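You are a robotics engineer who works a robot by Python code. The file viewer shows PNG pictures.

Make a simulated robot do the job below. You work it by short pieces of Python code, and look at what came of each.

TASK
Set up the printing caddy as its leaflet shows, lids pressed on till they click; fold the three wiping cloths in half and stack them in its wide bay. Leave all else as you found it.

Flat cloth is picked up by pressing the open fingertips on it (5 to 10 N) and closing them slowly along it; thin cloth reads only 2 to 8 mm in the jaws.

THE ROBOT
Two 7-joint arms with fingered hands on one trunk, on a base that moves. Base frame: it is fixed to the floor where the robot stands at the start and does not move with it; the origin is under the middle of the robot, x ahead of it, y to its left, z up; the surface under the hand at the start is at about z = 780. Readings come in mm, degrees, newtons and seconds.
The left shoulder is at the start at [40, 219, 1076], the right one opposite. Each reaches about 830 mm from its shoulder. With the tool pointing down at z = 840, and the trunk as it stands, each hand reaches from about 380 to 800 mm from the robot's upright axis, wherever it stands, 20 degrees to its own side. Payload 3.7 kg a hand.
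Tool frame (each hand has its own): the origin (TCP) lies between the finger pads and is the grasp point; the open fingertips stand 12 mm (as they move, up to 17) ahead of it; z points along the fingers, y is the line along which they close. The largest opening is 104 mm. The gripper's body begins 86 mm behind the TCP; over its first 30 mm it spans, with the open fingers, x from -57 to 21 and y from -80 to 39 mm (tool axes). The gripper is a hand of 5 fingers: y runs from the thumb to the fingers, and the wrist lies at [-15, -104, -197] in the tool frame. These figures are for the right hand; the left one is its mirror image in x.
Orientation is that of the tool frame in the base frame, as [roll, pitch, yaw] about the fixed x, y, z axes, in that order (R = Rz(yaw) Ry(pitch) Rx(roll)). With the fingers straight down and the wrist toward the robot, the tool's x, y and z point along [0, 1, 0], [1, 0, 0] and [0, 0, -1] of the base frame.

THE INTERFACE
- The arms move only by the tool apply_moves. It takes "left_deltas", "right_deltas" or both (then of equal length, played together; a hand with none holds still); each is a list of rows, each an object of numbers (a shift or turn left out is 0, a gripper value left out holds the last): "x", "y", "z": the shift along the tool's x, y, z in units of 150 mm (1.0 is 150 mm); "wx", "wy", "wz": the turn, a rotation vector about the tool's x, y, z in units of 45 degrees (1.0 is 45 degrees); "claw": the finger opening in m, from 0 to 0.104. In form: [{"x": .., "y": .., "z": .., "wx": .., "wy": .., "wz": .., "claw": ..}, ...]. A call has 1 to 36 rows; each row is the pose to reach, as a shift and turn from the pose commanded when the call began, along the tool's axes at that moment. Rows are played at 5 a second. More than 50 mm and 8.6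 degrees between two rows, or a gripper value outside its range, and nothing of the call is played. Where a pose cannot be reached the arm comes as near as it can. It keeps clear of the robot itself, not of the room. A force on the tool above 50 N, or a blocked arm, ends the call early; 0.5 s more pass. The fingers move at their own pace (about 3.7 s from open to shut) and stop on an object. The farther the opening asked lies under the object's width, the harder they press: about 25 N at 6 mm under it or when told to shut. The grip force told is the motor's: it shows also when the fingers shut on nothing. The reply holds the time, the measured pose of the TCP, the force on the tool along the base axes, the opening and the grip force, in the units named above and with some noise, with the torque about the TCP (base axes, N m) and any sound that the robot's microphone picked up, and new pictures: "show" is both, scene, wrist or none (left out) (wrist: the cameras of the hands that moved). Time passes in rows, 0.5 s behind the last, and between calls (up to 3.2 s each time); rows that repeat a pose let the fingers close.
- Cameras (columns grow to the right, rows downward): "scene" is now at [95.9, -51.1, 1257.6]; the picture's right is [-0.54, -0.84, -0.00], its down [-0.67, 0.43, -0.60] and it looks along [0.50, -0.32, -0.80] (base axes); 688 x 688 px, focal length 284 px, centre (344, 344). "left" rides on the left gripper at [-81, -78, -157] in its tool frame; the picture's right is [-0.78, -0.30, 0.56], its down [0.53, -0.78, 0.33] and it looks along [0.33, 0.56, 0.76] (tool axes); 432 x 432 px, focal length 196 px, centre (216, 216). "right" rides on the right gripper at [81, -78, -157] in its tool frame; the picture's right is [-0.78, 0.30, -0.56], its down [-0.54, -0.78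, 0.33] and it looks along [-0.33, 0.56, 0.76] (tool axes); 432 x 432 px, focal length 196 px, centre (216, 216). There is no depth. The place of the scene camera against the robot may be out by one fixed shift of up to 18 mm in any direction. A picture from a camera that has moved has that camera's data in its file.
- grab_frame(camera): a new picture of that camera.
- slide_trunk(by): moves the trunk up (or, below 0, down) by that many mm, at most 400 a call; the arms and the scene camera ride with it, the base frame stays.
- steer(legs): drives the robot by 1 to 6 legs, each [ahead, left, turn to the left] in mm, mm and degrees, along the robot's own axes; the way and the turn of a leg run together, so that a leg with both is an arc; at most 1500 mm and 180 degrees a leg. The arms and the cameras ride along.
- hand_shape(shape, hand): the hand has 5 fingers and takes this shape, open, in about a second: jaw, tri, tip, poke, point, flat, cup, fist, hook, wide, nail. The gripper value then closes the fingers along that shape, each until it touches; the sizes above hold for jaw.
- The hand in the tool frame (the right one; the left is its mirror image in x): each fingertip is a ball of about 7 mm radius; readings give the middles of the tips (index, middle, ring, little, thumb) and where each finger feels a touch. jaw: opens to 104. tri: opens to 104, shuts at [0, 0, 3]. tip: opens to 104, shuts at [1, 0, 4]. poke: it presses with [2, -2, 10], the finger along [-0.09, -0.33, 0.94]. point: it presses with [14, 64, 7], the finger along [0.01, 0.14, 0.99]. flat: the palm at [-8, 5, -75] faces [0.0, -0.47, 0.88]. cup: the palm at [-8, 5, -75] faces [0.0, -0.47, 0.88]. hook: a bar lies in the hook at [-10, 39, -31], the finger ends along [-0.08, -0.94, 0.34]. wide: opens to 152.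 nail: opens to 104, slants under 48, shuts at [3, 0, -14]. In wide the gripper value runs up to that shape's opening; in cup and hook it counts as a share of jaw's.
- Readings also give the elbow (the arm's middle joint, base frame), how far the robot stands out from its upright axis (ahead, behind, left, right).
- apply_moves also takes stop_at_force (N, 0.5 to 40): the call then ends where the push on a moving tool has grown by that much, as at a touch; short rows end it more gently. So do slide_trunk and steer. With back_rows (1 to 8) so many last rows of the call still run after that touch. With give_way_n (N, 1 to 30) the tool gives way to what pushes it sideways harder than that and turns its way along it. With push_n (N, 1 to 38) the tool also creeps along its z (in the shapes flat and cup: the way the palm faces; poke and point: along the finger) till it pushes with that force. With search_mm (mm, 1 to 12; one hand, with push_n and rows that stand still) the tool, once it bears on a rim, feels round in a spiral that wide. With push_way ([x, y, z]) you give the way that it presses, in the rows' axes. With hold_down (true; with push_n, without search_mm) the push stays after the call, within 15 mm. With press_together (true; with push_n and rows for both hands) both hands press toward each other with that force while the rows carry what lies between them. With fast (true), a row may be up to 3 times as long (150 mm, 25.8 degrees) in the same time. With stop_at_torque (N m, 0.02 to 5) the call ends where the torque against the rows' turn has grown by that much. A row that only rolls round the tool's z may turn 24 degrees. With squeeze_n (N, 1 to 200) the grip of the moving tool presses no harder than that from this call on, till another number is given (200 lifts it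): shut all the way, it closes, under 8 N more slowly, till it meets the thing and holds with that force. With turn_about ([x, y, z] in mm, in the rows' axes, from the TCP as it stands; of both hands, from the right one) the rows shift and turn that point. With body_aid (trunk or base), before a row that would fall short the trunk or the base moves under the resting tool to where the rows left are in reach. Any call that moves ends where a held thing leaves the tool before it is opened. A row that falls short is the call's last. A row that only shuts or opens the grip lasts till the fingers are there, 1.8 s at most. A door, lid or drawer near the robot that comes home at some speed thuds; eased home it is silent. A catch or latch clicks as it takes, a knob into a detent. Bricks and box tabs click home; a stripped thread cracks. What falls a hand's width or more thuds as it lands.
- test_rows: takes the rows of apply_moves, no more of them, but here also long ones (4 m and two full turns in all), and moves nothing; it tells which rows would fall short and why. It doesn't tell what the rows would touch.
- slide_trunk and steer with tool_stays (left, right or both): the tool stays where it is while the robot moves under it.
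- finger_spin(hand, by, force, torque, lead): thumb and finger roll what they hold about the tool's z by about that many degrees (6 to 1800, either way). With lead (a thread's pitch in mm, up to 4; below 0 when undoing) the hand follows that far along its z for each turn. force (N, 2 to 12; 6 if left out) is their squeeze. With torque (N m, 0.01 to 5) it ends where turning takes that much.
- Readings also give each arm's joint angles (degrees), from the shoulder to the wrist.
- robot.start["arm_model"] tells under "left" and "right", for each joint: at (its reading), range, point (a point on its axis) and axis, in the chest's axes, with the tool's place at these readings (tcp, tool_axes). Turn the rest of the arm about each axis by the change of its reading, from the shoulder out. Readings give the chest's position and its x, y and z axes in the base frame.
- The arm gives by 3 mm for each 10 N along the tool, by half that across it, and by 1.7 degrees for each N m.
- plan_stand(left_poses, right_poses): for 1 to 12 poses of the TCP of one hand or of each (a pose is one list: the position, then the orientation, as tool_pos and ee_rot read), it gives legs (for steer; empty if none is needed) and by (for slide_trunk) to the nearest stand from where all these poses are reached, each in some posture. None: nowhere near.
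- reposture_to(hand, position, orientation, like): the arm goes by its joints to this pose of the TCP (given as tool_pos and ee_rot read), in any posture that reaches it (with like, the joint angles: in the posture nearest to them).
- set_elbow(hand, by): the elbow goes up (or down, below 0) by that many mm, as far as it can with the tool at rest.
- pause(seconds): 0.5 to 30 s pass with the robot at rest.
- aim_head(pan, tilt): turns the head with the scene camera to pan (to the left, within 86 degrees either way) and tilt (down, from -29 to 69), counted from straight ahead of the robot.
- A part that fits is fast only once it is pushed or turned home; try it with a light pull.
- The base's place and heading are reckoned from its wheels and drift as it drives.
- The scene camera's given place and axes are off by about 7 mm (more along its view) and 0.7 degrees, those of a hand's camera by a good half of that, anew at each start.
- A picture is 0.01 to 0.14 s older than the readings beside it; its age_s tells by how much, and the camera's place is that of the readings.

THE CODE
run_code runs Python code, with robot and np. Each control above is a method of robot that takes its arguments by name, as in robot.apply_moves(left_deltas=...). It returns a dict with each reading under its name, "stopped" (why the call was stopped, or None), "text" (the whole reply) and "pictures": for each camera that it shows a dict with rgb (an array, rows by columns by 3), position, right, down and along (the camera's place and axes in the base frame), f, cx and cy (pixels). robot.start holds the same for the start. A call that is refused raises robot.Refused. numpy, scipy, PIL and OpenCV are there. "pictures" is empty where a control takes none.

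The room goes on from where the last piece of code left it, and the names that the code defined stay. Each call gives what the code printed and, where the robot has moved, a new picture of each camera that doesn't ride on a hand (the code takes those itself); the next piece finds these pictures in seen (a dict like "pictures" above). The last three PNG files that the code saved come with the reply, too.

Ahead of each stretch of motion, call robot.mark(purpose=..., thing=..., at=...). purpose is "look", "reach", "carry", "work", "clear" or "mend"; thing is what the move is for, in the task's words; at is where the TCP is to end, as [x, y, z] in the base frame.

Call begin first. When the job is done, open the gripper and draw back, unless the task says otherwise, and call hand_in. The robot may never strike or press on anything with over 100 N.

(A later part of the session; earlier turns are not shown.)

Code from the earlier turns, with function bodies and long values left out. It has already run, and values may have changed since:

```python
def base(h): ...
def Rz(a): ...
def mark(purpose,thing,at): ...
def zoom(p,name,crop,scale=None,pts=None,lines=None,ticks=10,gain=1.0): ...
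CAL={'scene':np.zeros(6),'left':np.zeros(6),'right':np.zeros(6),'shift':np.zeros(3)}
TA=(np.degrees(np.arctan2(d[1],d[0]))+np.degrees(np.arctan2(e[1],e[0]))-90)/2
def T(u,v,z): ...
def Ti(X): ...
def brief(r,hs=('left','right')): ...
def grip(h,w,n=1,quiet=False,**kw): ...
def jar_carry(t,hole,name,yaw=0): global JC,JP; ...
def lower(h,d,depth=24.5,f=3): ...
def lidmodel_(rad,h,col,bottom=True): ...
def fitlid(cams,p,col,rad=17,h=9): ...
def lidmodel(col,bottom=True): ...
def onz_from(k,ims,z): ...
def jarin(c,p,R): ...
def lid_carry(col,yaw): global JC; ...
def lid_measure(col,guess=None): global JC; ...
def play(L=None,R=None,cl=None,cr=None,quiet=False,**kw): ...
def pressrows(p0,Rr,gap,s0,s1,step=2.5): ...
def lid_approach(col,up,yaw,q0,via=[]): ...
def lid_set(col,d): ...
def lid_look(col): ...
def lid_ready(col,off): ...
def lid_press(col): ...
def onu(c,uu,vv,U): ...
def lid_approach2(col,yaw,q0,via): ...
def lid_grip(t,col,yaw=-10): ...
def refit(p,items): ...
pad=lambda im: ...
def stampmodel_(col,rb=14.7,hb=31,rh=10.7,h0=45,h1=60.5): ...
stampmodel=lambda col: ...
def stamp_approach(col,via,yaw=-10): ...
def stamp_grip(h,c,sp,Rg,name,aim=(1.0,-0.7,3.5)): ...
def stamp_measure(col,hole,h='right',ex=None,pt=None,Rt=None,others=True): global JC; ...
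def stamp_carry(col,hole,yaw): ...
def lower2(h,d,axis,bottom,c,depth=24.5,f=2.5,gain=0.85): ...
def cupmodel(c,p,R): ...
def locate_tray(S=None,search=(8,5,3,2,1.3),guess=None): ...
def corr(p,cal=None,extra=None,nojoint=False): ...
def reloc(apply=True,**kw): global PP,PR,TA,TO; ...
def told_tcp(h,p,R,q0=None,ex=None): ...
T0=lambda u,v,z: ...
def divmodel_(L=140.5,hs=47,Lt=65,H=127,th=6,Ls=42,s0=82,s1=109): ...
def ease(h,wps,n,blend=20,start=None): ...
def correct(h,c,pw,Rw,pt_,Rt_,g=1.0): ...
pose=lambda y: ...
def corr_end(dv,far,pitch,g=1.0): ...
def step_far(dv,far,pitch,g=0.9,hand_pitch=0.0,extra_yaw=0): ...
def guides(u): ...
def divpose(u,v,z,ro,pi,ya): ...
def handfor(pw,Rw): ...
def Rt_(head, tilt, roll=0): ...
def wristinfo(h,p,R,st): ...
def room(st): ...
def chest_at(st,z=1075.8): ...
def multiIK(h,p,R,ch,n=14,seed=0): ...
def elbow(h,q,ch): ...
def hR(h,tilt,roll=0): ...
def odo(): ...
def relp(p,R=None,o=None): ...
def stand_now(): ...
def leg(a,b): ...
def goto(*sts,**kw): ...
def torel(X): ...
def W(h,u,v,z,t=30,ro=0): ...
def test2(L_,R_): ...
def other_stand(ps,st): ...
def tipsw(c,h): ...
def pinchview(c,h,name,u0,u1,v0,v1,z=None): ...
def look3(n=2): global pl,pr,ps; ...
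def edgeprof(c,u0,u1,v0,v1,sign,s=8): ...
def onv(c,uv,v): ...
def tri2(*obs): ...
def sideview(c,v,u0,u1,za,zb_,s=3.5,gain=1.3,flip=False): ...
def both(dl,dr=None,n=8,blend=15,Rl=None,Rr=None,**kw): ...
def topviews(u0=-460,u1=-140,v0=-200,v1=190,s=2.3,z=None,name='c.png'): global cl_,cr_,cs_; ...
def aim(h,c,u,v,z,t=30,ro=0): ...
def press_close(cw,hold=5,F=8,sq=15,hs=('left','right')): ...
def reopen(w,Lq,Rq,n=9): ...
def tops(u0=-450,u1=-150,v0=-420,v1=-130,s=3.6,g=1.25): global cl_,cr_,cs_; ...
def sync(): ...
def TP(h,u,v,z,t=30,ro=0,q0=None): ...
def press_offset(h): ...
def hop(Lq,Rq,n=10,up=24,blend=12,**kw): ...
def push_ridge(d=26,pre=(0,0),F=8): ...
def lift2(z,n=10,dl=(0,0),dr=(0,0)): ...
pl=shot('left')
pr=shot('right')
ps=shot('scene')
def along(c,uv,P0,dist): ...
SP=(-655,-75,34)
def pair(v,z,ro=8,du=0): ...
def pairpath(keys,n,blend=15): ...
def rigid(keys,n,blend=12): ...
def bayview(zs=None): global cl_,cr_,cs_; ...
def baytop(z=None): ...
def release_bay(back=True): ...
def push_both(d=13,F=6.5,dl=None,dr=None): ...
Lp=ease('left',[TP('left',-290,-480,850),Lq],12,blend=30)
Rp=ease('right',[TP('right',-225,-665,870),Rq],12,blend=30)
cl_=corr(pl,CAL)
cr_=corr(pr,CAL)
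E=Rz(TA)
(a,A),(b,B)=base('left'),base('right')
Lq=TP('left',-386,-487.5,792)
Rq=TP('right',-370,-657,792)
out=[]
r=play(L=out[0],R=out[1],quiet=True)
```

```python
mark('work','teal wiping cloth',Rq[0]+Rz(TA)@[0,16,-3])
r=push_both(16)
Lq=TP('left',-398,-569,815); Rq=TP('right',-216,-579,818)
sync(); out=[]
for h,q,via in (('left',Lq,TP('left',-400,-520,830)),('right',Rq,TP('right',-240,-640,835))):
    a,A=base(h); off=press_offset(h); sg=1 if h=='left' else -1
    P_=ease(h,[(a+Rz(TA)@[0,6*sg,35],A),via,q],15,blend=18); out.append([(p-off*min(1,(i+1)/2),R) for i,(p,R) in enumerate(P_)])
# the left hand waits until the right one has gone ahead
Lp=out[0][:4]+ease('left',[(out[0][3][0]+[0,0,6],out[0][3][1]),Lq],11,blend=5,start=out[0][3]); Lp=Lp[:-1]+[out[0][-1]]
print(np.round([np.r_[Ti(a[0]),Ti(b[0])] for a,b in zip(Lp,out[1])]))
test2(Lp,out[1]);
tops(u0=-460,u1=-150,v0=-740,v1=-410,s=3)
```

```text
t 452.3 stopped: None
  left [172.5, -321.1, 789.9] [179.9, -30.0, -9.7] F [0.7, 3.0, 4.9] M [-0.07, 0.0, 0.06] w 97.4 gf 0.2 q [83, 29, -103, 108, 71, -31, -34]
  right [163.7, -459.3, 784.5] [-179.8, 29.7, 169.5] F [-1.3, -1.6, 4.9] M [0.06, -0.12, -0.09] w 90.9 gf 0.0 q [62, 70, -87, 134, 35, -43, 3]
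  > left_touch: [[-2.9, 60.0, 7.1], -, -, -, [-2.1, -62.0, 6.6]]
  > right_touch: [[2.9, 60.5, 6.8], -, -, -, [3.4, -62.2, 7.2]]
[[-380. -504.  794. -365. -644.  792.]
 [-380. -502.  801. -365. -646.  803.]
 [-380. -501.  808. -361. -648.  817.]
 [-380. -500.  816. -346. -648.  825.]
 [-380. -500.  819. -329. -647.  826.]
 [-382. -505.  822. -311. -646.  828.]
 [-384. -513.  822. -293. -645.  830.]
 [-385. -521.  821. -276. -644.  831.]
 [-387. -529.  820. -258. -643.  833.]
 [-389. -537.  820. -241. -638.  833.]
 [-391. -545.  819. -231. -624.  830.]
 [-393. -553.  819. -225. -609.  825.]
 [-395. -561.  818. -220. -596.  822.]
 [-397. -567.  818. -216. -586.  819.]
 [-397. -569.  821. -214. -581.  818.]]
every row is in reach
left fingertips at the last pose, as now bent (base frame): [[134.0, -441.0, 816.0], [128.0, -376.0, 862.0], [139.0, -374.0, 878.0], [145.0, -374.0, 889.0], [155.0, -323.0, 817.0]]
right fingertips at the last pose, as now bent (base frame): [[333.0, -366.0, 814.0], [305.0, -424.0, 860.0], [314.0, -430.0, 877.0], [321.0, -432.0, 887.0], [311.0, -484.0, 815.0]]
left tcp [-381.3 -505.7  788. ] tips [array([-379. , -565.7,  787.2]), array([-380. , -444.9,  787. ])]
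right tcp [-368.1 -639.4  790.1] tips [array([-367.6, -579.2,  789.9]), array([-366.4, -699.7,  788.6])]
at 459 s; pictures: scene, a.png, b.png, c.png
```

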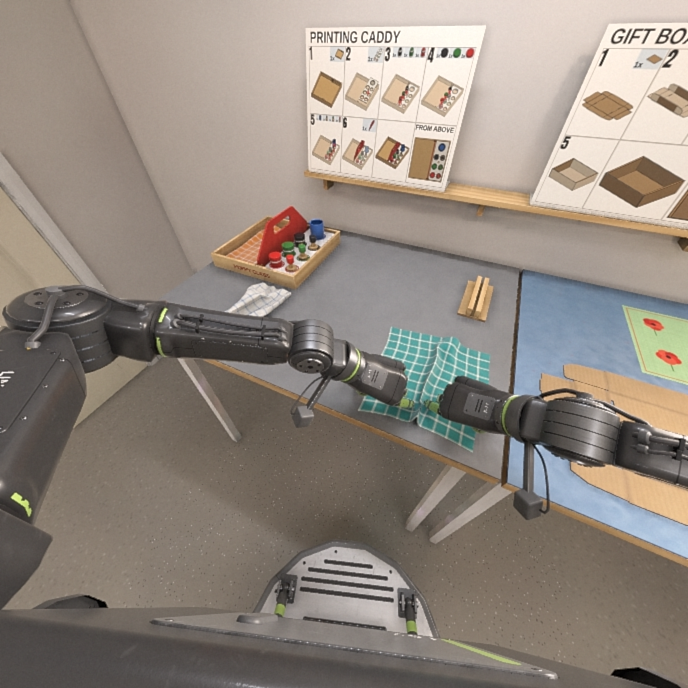

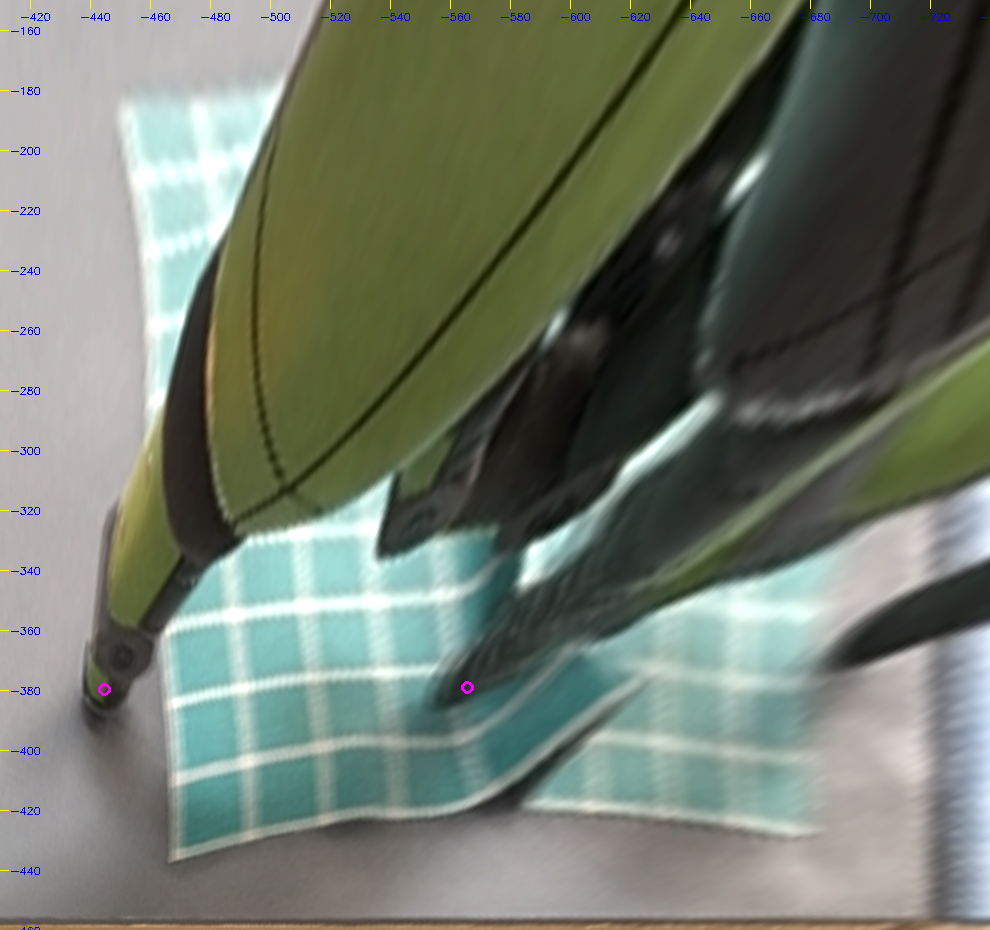

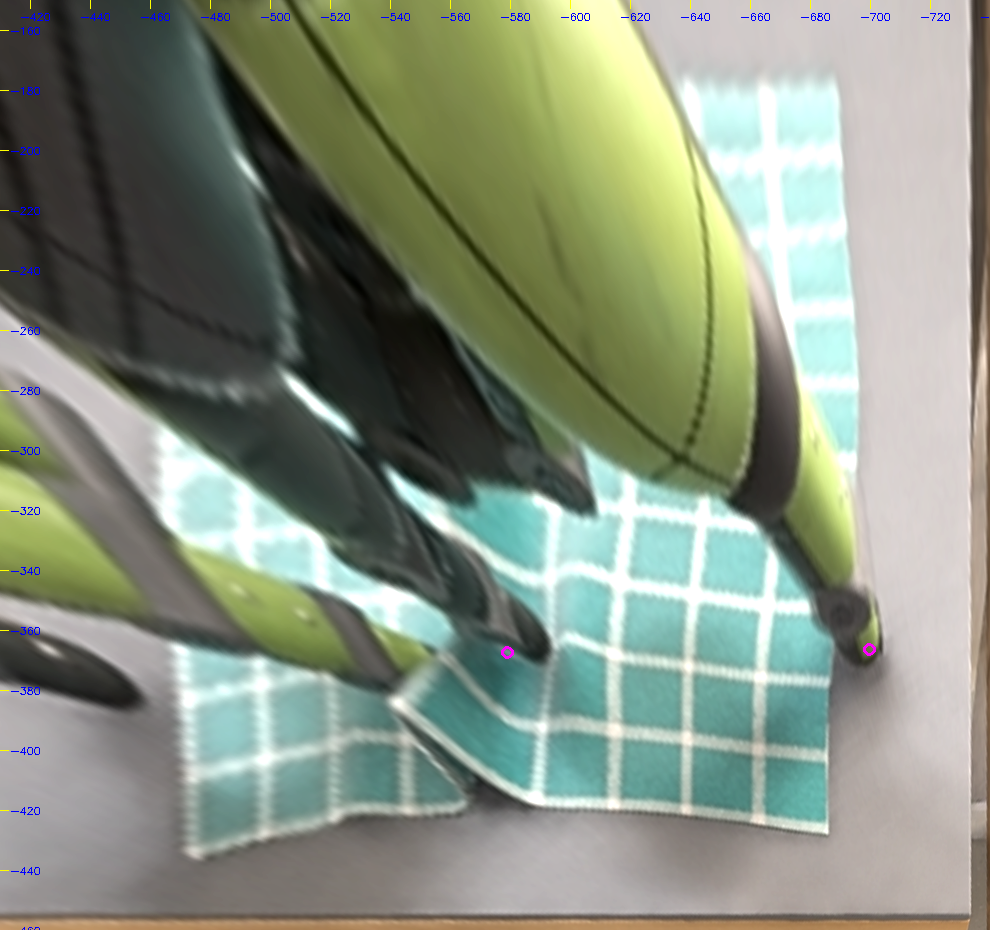

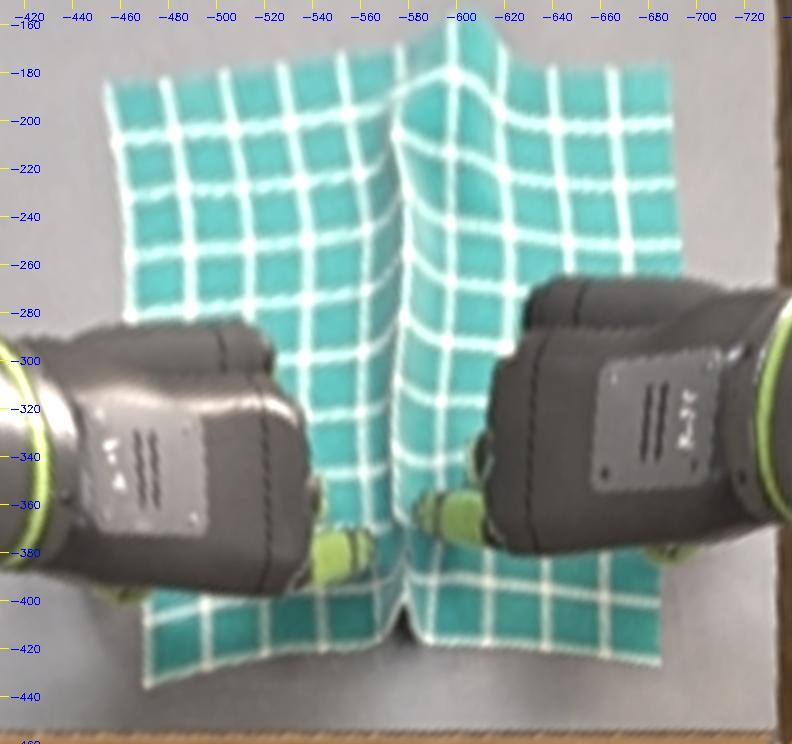

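```python
def to_pinch(Lq,Rq,wl=30,wr=28,n=16):
    E=Rz(TA); sync(); out=[]
    for h,q in (('left',Lq),('right',Rq)):
        a,A=base(h); off=press_offset(h); sg=1 if h=='left' else -1
        top=a+E@[0,5*sg,38]
        if h=='right':
            via=E.T@(q[0]-top); via=top+E@[via[0]*0.85,0,2]; P_=ease(h,[(top,A),(via,q[1]),q],n,blend=18)
        else:
            P_=ease(h,[(top,A)],4)+ease(h,[(np.r_[q[0][:2],top[2]],q[1]),q],n-4,blend=6,start=(top,A))
        out.append([(p-off*min(1,(i+1)/2),R) for i,(p,R) in enumerate(P_)])
    r=play(L=out[0],R=out[1],cl=[104]*2+[wl]*(n-2),cr=[104]*2+[wr]*(n-2),quiet=True); sync(); brief(r); return r
Lq=TP('left',-398,-572.5,818); Rq=TP('right',-219,-579,820)
mark('reach','teal wiping cloth',Rq[0]-[0,0,27])
r=to_pinch(Lq,Rq)
tops(u0=-460,u1=-150,v0=-740,v1=-410,s=3)
```

```text
t 463.8 stopped: None
  left [143.3, -385.4, 820.6] [-179.5, -30.2, -10.7] F [-0.1, -0.2, 0.3] M [0.06, -0.01, 0.03] w 31.8 gf 0.0 q [83, 20, -98, 112, 61, -39, -17]
  right [319.7, -424.1, 817.2] [-179.7, 29.8, 170.1] F [-0.6, 0.1, 0.0] M [-0.02, -0.11, -0.04] w 26.6 gf 0.0 q [75, 52, -85, 103, 64, -41, -23]
left tcp [-398.7 -571.9  817.9] tips [array([-395.7, -594.1,  814. ]), array([-396.8, -550.2,  815.3])]
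right tcp [-220.5 -579.4  821.3] tips [array([-218. , -558.3,  817.9]), array([-219.3, -600.8,  819.1])]
at 464 s; pictures: scene, a.png, b.png, c.png
```

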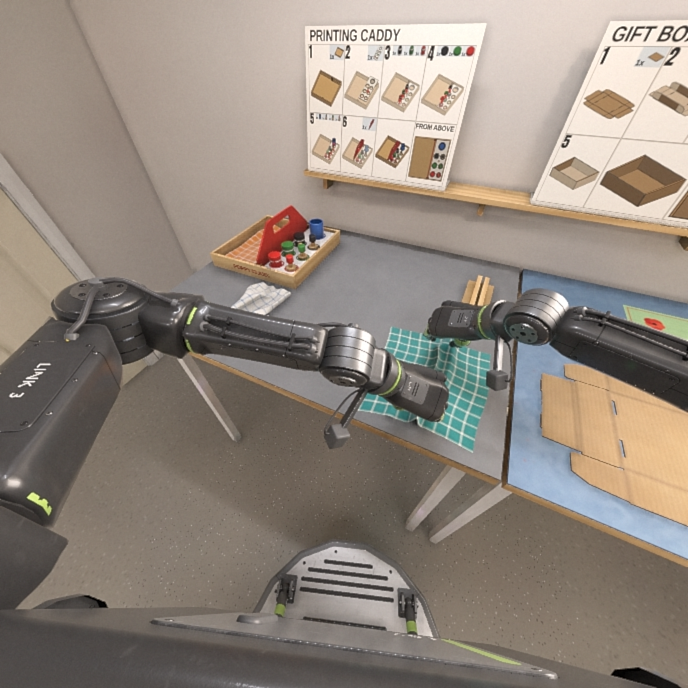

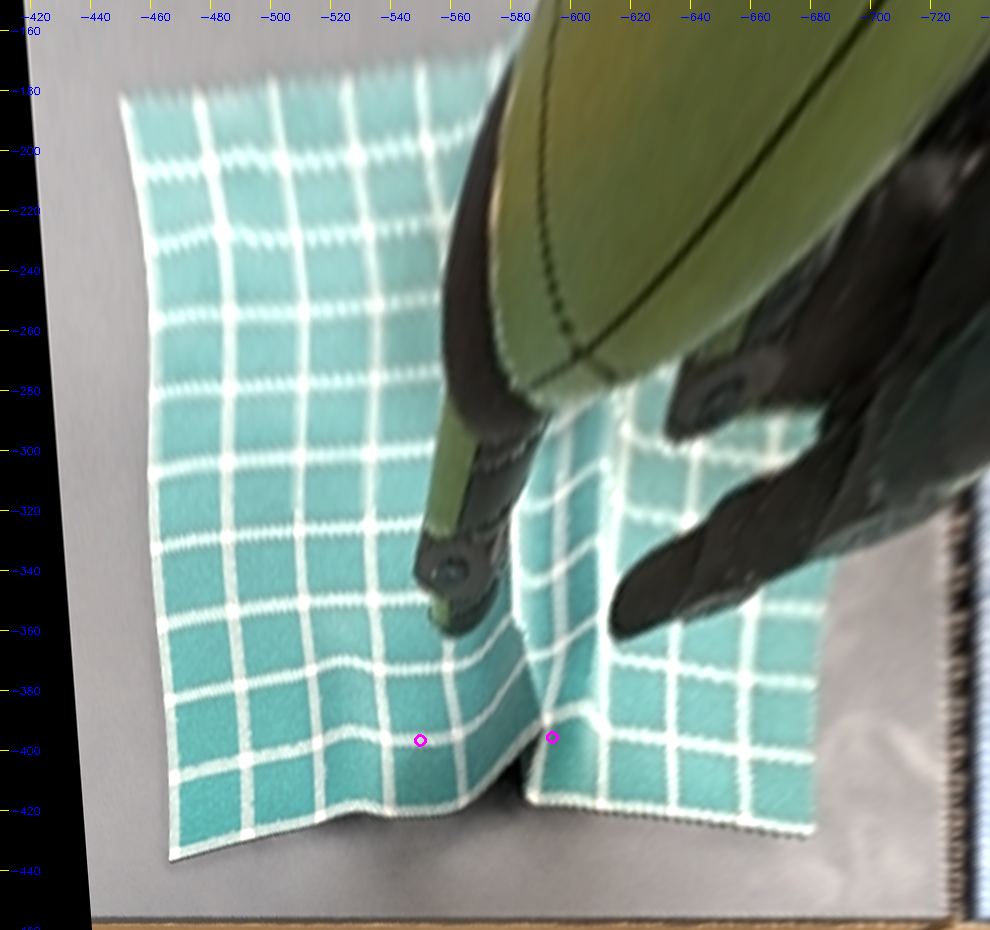

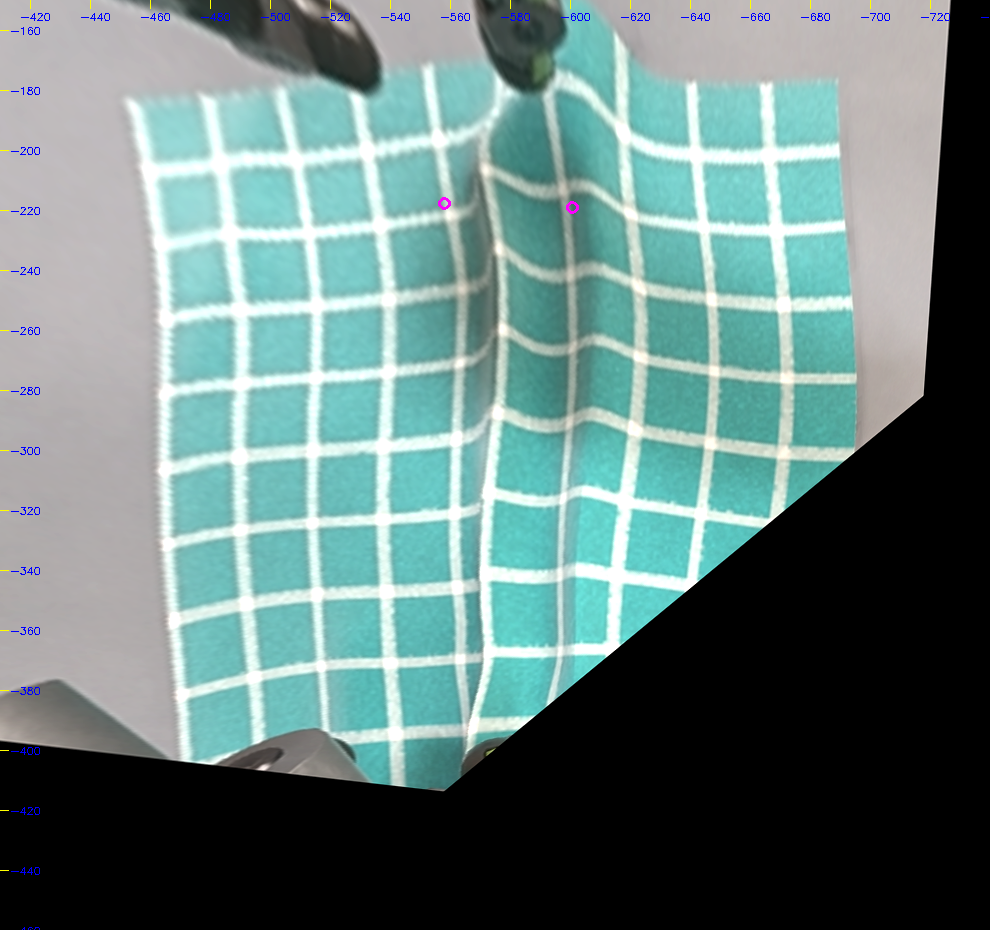

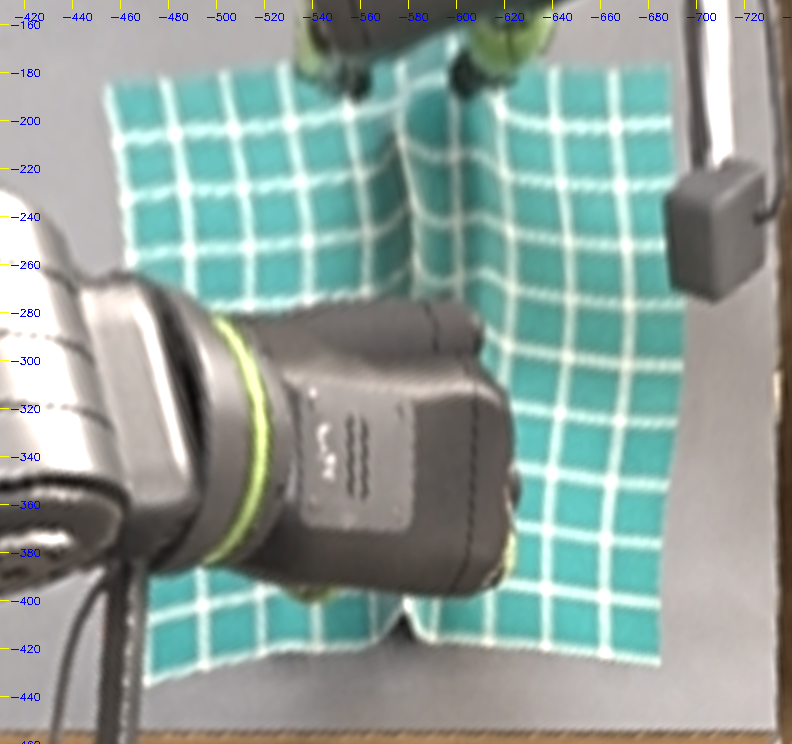

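```python
def pinch_down(dl=(0,0),dr=(0,0),w=24,name='wiping cloth'):
    E=Rz(TA); sync(); (a,A),(b,B)=base('left'),base('right')
    zl=Ti(cl_['tp'])[2]; zr=Ti(cr_['tp'])[2]
    Lq=(a+E@[dl[0],dl[1],793-zl],A); Rq=(b+E@[dr[0],dr[1],793.5-zr],B)
    r=play(L=ease('left',[Lq],4),R=ease('right',[Rq],4),cl=w,cr=w,quiet=True)
    mark('work',name,Rq[0])
    r=press_close([16,8,0],hold=3,F=5,sq=15)
    if r['stopped']: r=grip('both',0,squeeze_n=15)
    look3(3); zoom(pl,'a.png',(170,200,290,340),scale=7,gain=1.6); zoom(pr,'b.png',(100,150,260,330),scale=5.5,gain=1.3)
    return r
r=pinch_down((0,-2),(0,1),24,'teal wiping cloth')
```

```text
t 467.6 stopped: None
  left [145.3, -388.8, 793.8] [-179.8, -30.3, -10.7] F [-2.4, -0.2, 5.4] M [-0.02, -0.03, 0.03] w 8.3 gf 15.2 q [81, 19, -101, 110, 57, -37, -17]
  right [323.4, -422.7, 789.1] [180.0, 30.1, 170.0] F [2.4, 1.2, 5.7] M [0.01, -0.15, -0.07] w 9.1 gf 14.7 q [72, 51, -85, 100, 61, -38, -23]
  > left_mean force: [-0.69, -0.07, 4.06]
  > left_touch: [[-4.7, 8.0, 11.6], -, -, -, -]
  > right_mean force: [-0.82, 0.59, 3.82]
  > right_touch: [[7.1, 6.2, 10.7], -, -, -, -]
left [-2.0, 5.6, 1.8] [-1.2, -7.1, 1.2]
right [4.2, 5.9, 2.7] [1.1, -8.9, 1.8]
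a.png origin 170 200 scale 7
b.png origin 100 150 scale 5.5
at 468 s; pictures: scene, a.png, b.png
```

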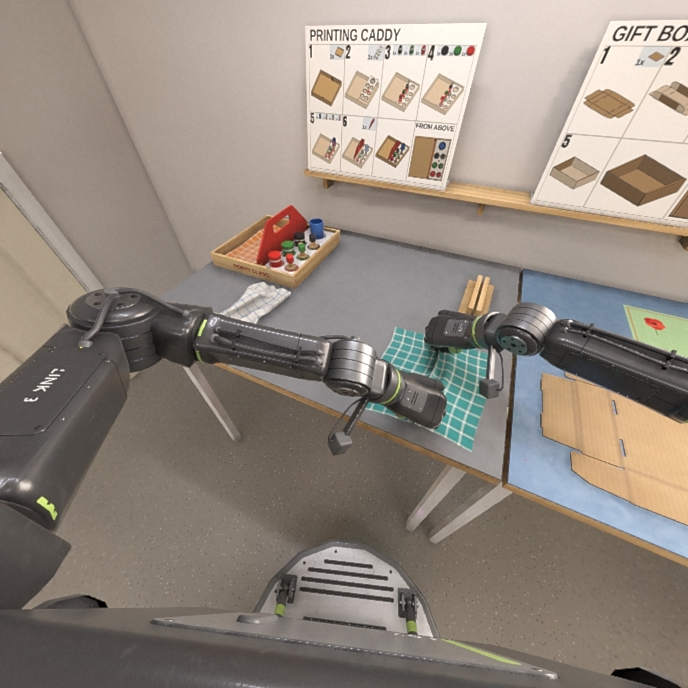

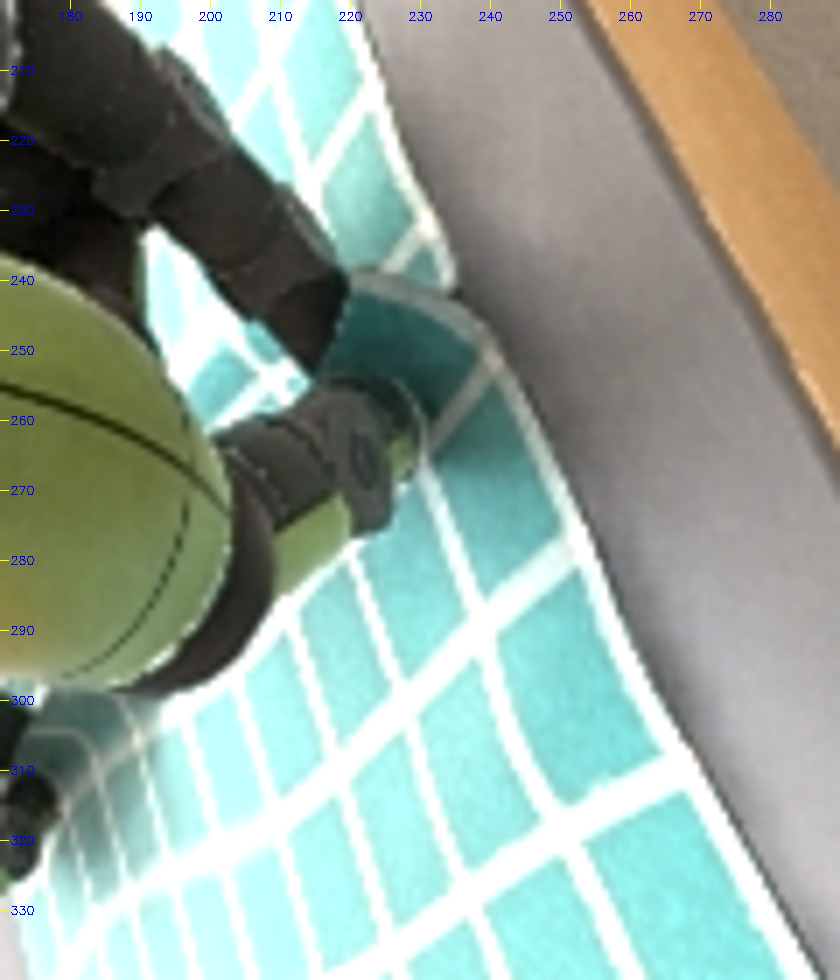

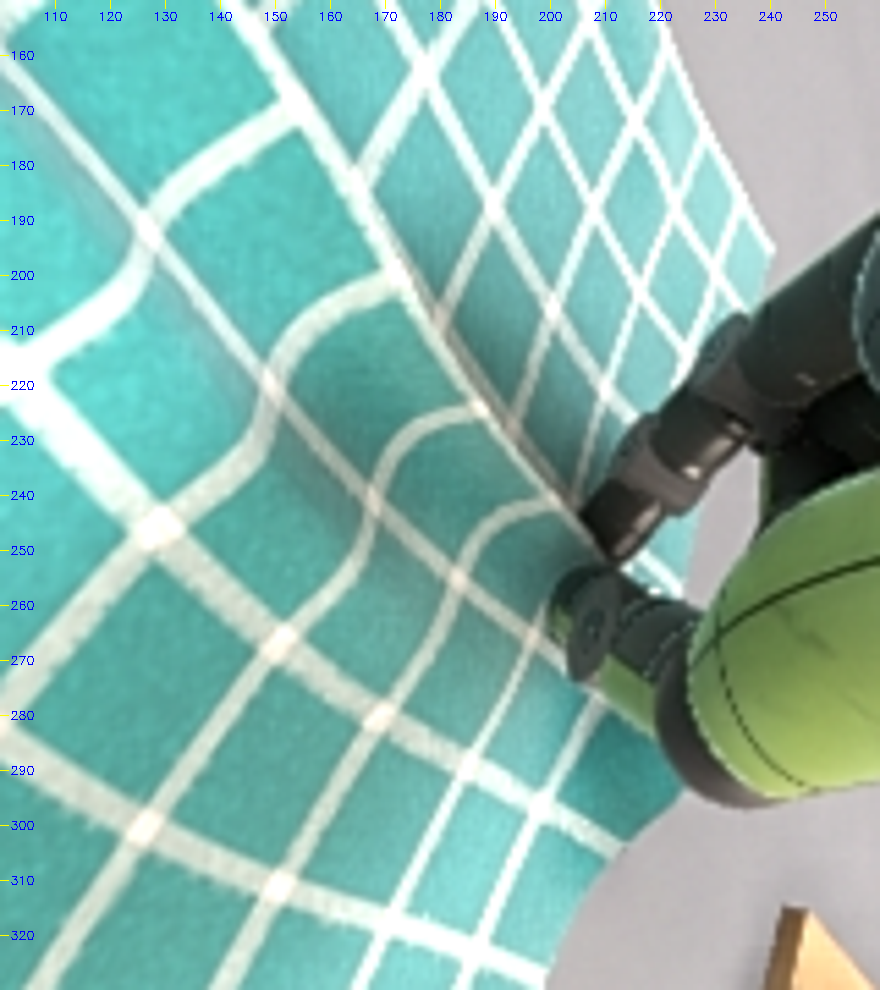

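```python
Lp,Rp=lift2(988,n=13)
mark('work','teal wiping cloth',Rp[-1][0])
r=play(L=Lp,R=Rp,quiet=True); sync(); brief(r)
look3(3); zoom(ps,'c.png',(320,240,540,460),scale=4.5)
```

```text
!!  right ended 4.1 mm off
t 471.0 stopped: None
  left [145.4, -388.0, 991.8] [-179.5, -30.2, -10.7] F [0.5, 0.0, 0.1] M [0.03, 0.06, -0.02] w 2.2 gf 6.7 q [103, 20, -86, 111, 89, -50, -24]
  right [323.4, -422.0, 984.7] [-179.3, 29.9, 170.1] F [-0.6, 0.2, -0.4] M [0.0, -0.12, -0.04] w 6.2 gf 6.6 q [92, 50, -76, 102, 82, -60, -27]
c.png origin 320 240 scale 4.5
at 471 s; pictures: scene, a.png, b.png, c.png
```

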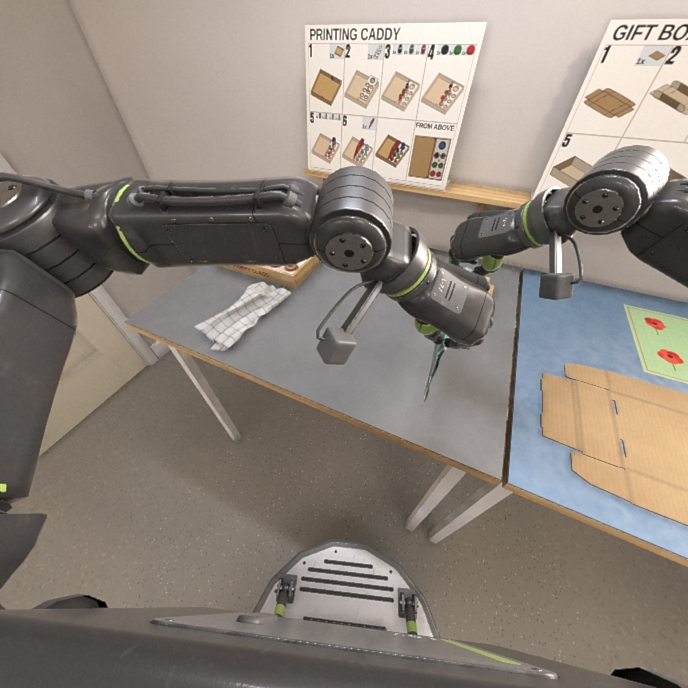

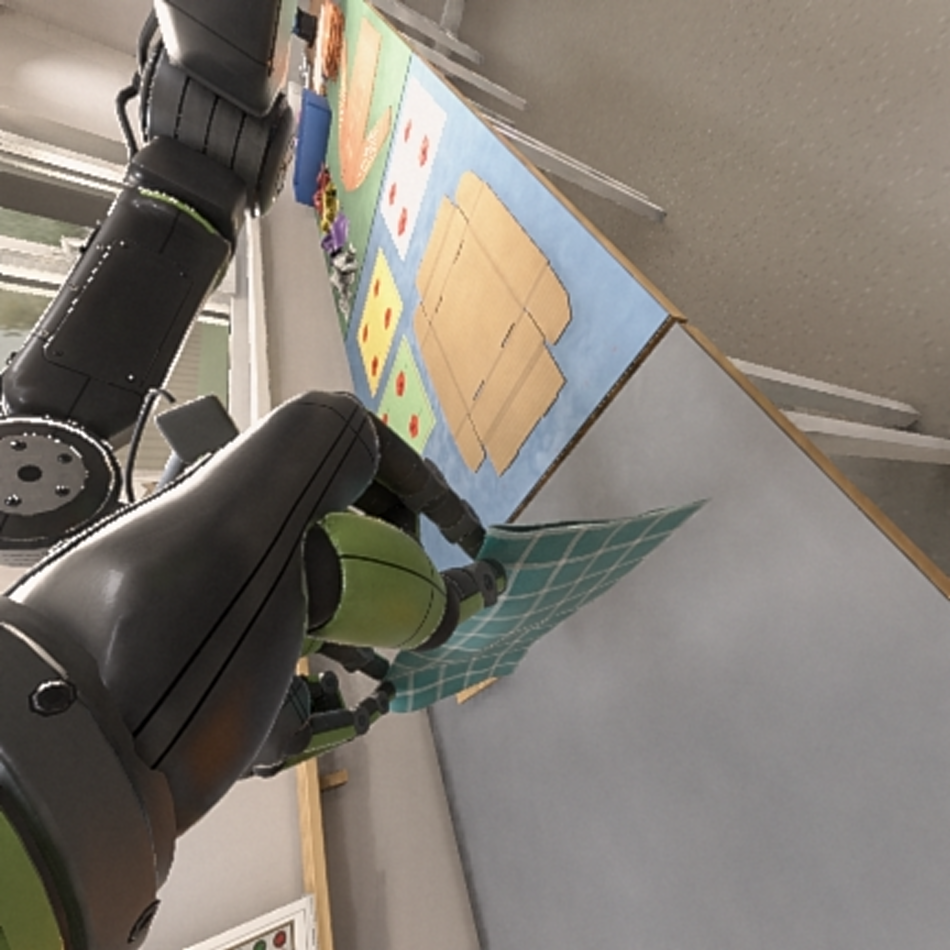

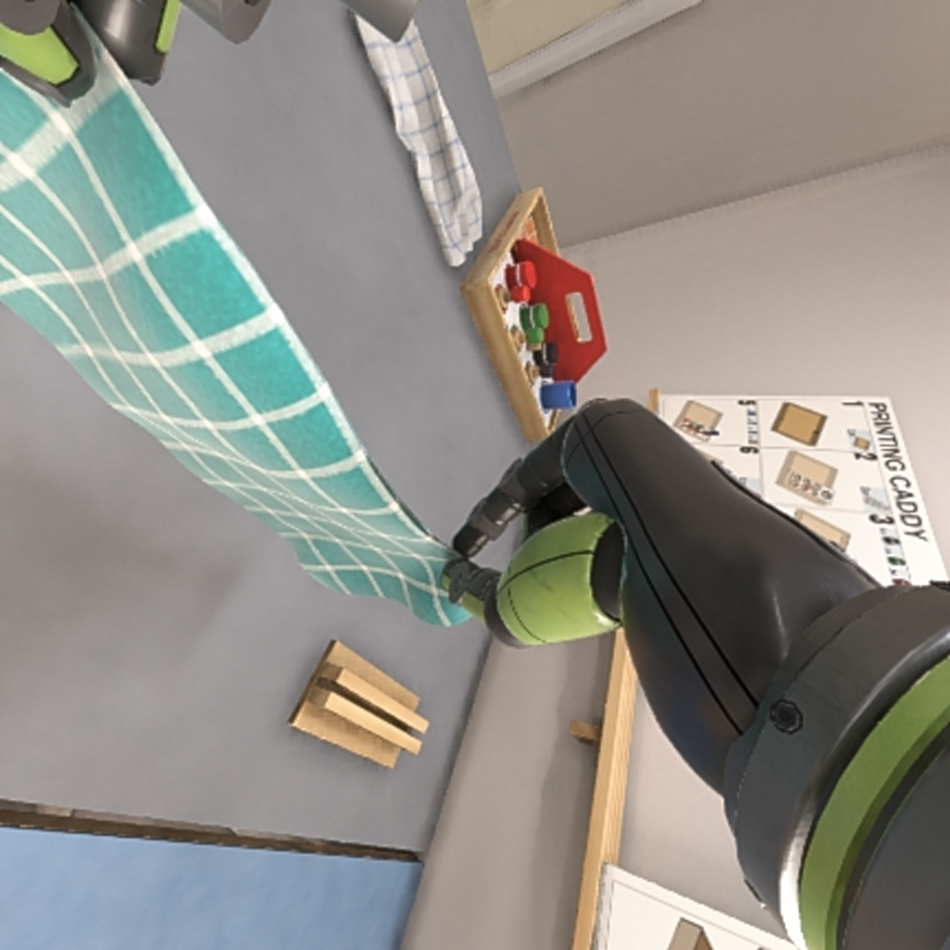

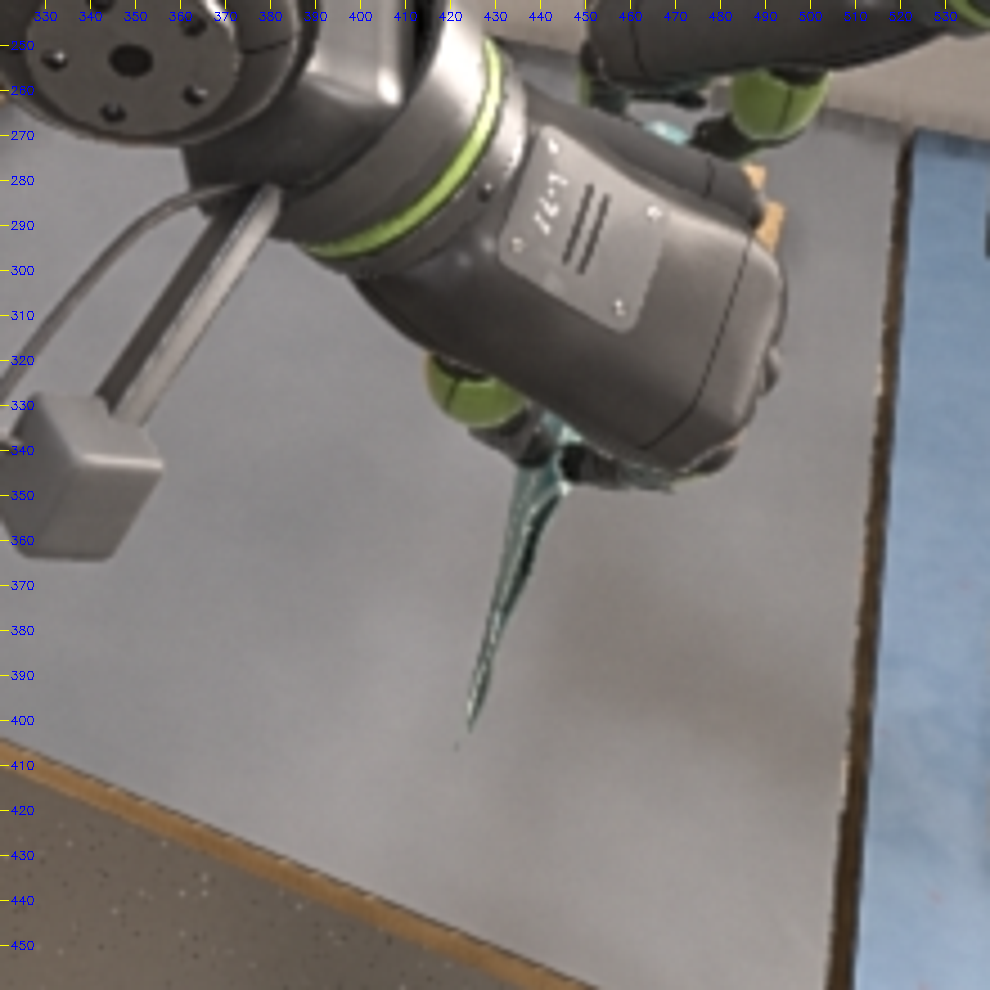

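```python
mark('carry','teal wiping cloth',T(75,10,920))
r=goto((-775,-100,28))
c=reloc(); print(stand_now())
r=goto(SP)
c=reloc(); print(stand_now())
look3(3)
cl_=corr(pl,CAL); cr_=corr(pr,CAL); print(Ti(cl_['tp']),Ti(cr_['tp']))
```

```text
legs [[228.3 445.9   8.3]]
t 474.7 stopped: None
  left [267.9, 149.5, 991.4] [180.0, -30.2, -2.4] F [0.0, 0.2, 0.0] M [-0.01, 0.01, 0.01] w 2.4 gf 6.9 q [102, 20, -86, 111, 89, -50, -24]
  right [448.8, 140.5, 984.3] [-179.3, 29.9, 178.0] F [-0.6, 0.1, -0.2] M [0.01, -0.1, -0.04] w 6.1 gf 6.9 q [92, 50, -76, 102, 82, -60, -27]
stand [-772.9 -106.8   28. ]
  scene/b0 293/410 0.25
  ex scene [0.0, 0.0, 0.03, 0.02, -0.07, 0.0]
tray shift [-2.  -5.5 -0. ] -0.05
[-771.8 -101.6   28. ]
legs [[113.9 -37.4   6. ]]
t 479.1 stopped: None
  left [382.0, 193.3, 991.1] [-179.9, -30.2, 3.2] F [-0.2, -0.1, 0.3] M [0.05, 0.0, 0.03] w 2.4 gf 6.8 q [102, 20, -86, 111, 89, -50, -24]
  right [562.8, 203.0, 984.3] [-179.3, 29.9, -176.2] F [-0.7, -0.2, -0.1] M [0.04, -0.1, -0.02] w 4.2 gf 6.6 q [92, 51, -76, 102, 82, -60, -27]
stand [-652.2  -81.1   33.3]
  scene/b0 407/525 0.22
  ex scene [0.0, 0.0, -0.83, 0.05, -0.09, 0.0]
tray shift [-0.5 -1.7  0. ] -0.14
[-651.8  -81.    33.4]
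[-262.5   46.4  988.4] [-91.   86.2 987.5]
at 481 s; pictures: scene, a.png, b.png
```

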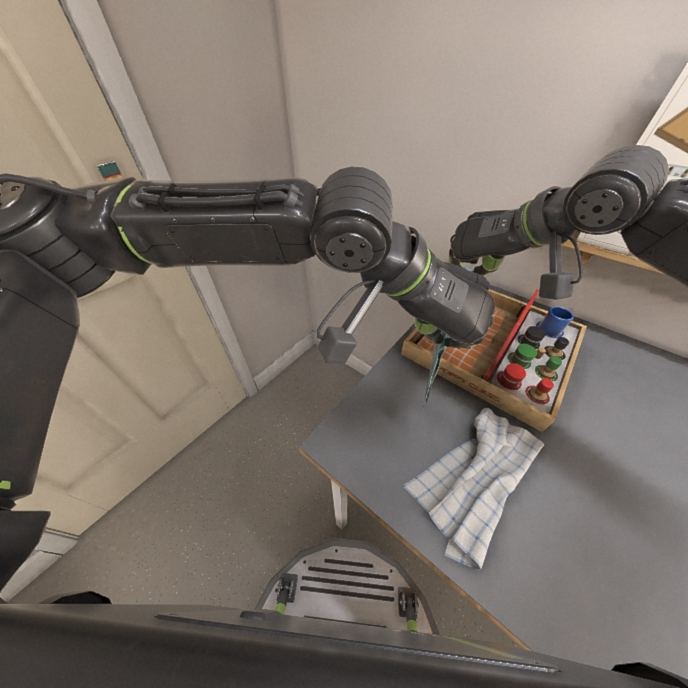

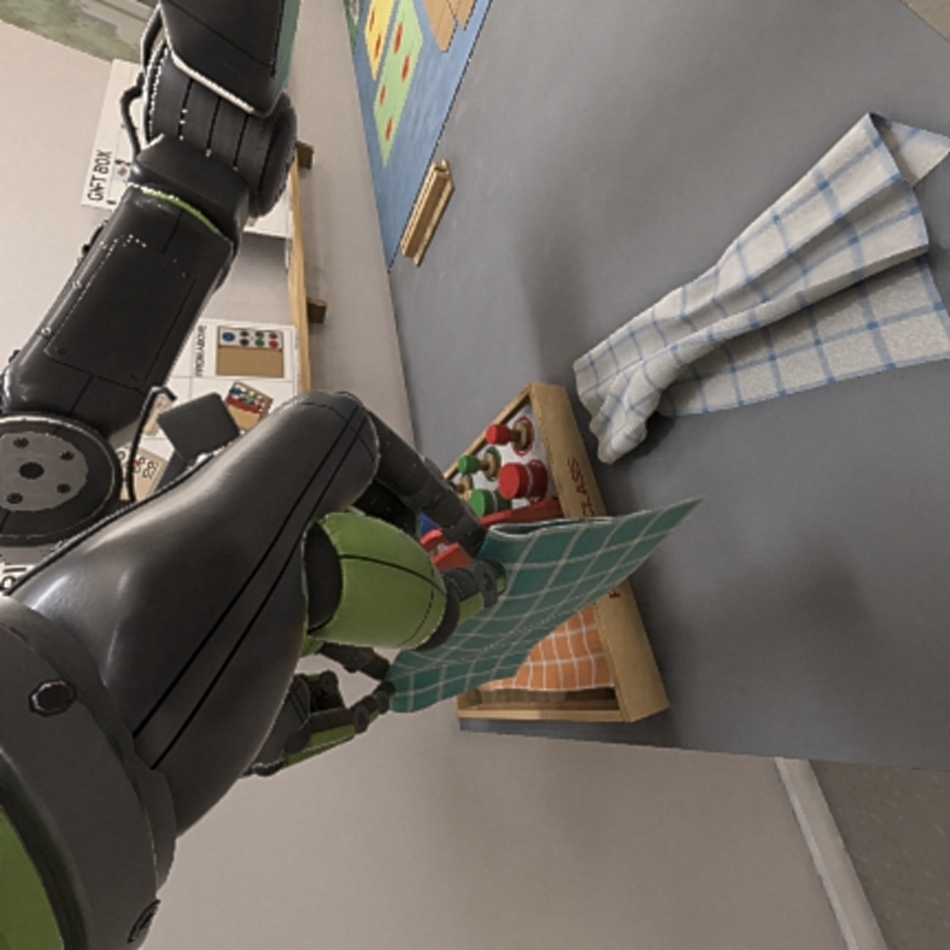

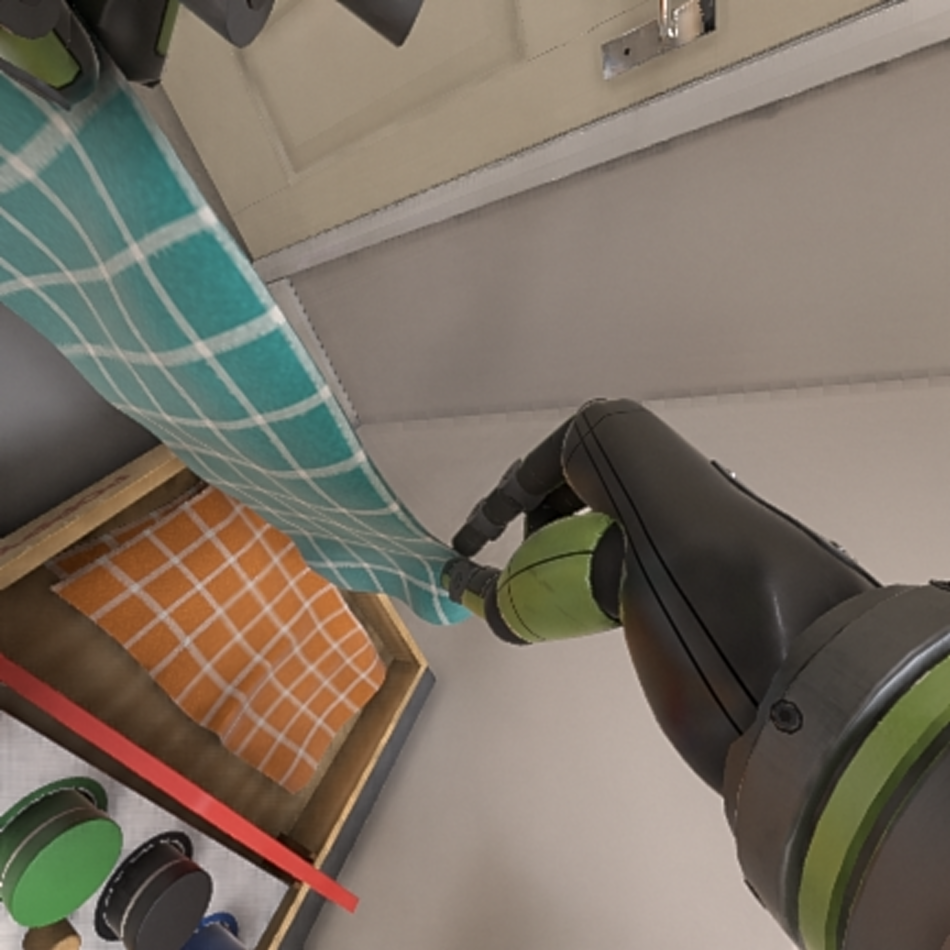

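```python
sep=np.linalg.norm(cl_['tp']-cr_['tp']); uL=-100; uR=uL+sep; print(sep)
Lp,Rp=rigid([(0,16,978,8),(0,6,940,8)],12)
test2(Lp+[pair(60,885)[0],pair(116,830)[0]],Rp+[pair(60,885)[1],pair(116,830)[1]])
mark('carry','teal wiping cloth',pair(116,830)[1][0])
r=play(L=Lp,R=Rp)
look3(3); zoom(ps,'c.png',(380,230,600,450),scale=4.5)
```

```text
176.0479326347542
every row is in reach
left fingertips at the last pose, as now bent (base frame): [[555.0, 226.0, 830.0], [535.0, 247.0, 887.0], [547.0, 249.0, 902.0], [555.0, 251.0, 911.0], [557.0, 240.0, 829.0]]
right fingertips at the last pose, as now bent (base frame): [[731.0, 206.0, 823.0], [709.0, 210.0, 882.0], [719.0, 207.0, 896.0], [727.0, 207.0, 907.0], [729.0, 192.0, 825.0]]
t 483.8 stopped: None
  left [535.8, 125.7, 942.3] [170.5, -29.9, -5.4] F [0.0, 0.2, 0.2] M [0.01, 0.01, 0.01] w 2.4 gf 6.6 q [90, -5, -83, 58, 118, -51, -79]
  right [710.3, 92.5, 936.4] [-170.3, 29.6, 174.1] F [-0.4, 0.0, -0.2] M [0.0, -0.08, 0.0] w 3.8 gf 6.9 q [90, 48, -79, 72, 82, -61, -44]
c.png origin 380 230 scale 4.5
at 484 s; pictures: scene, a.png, b.png, c.png
```

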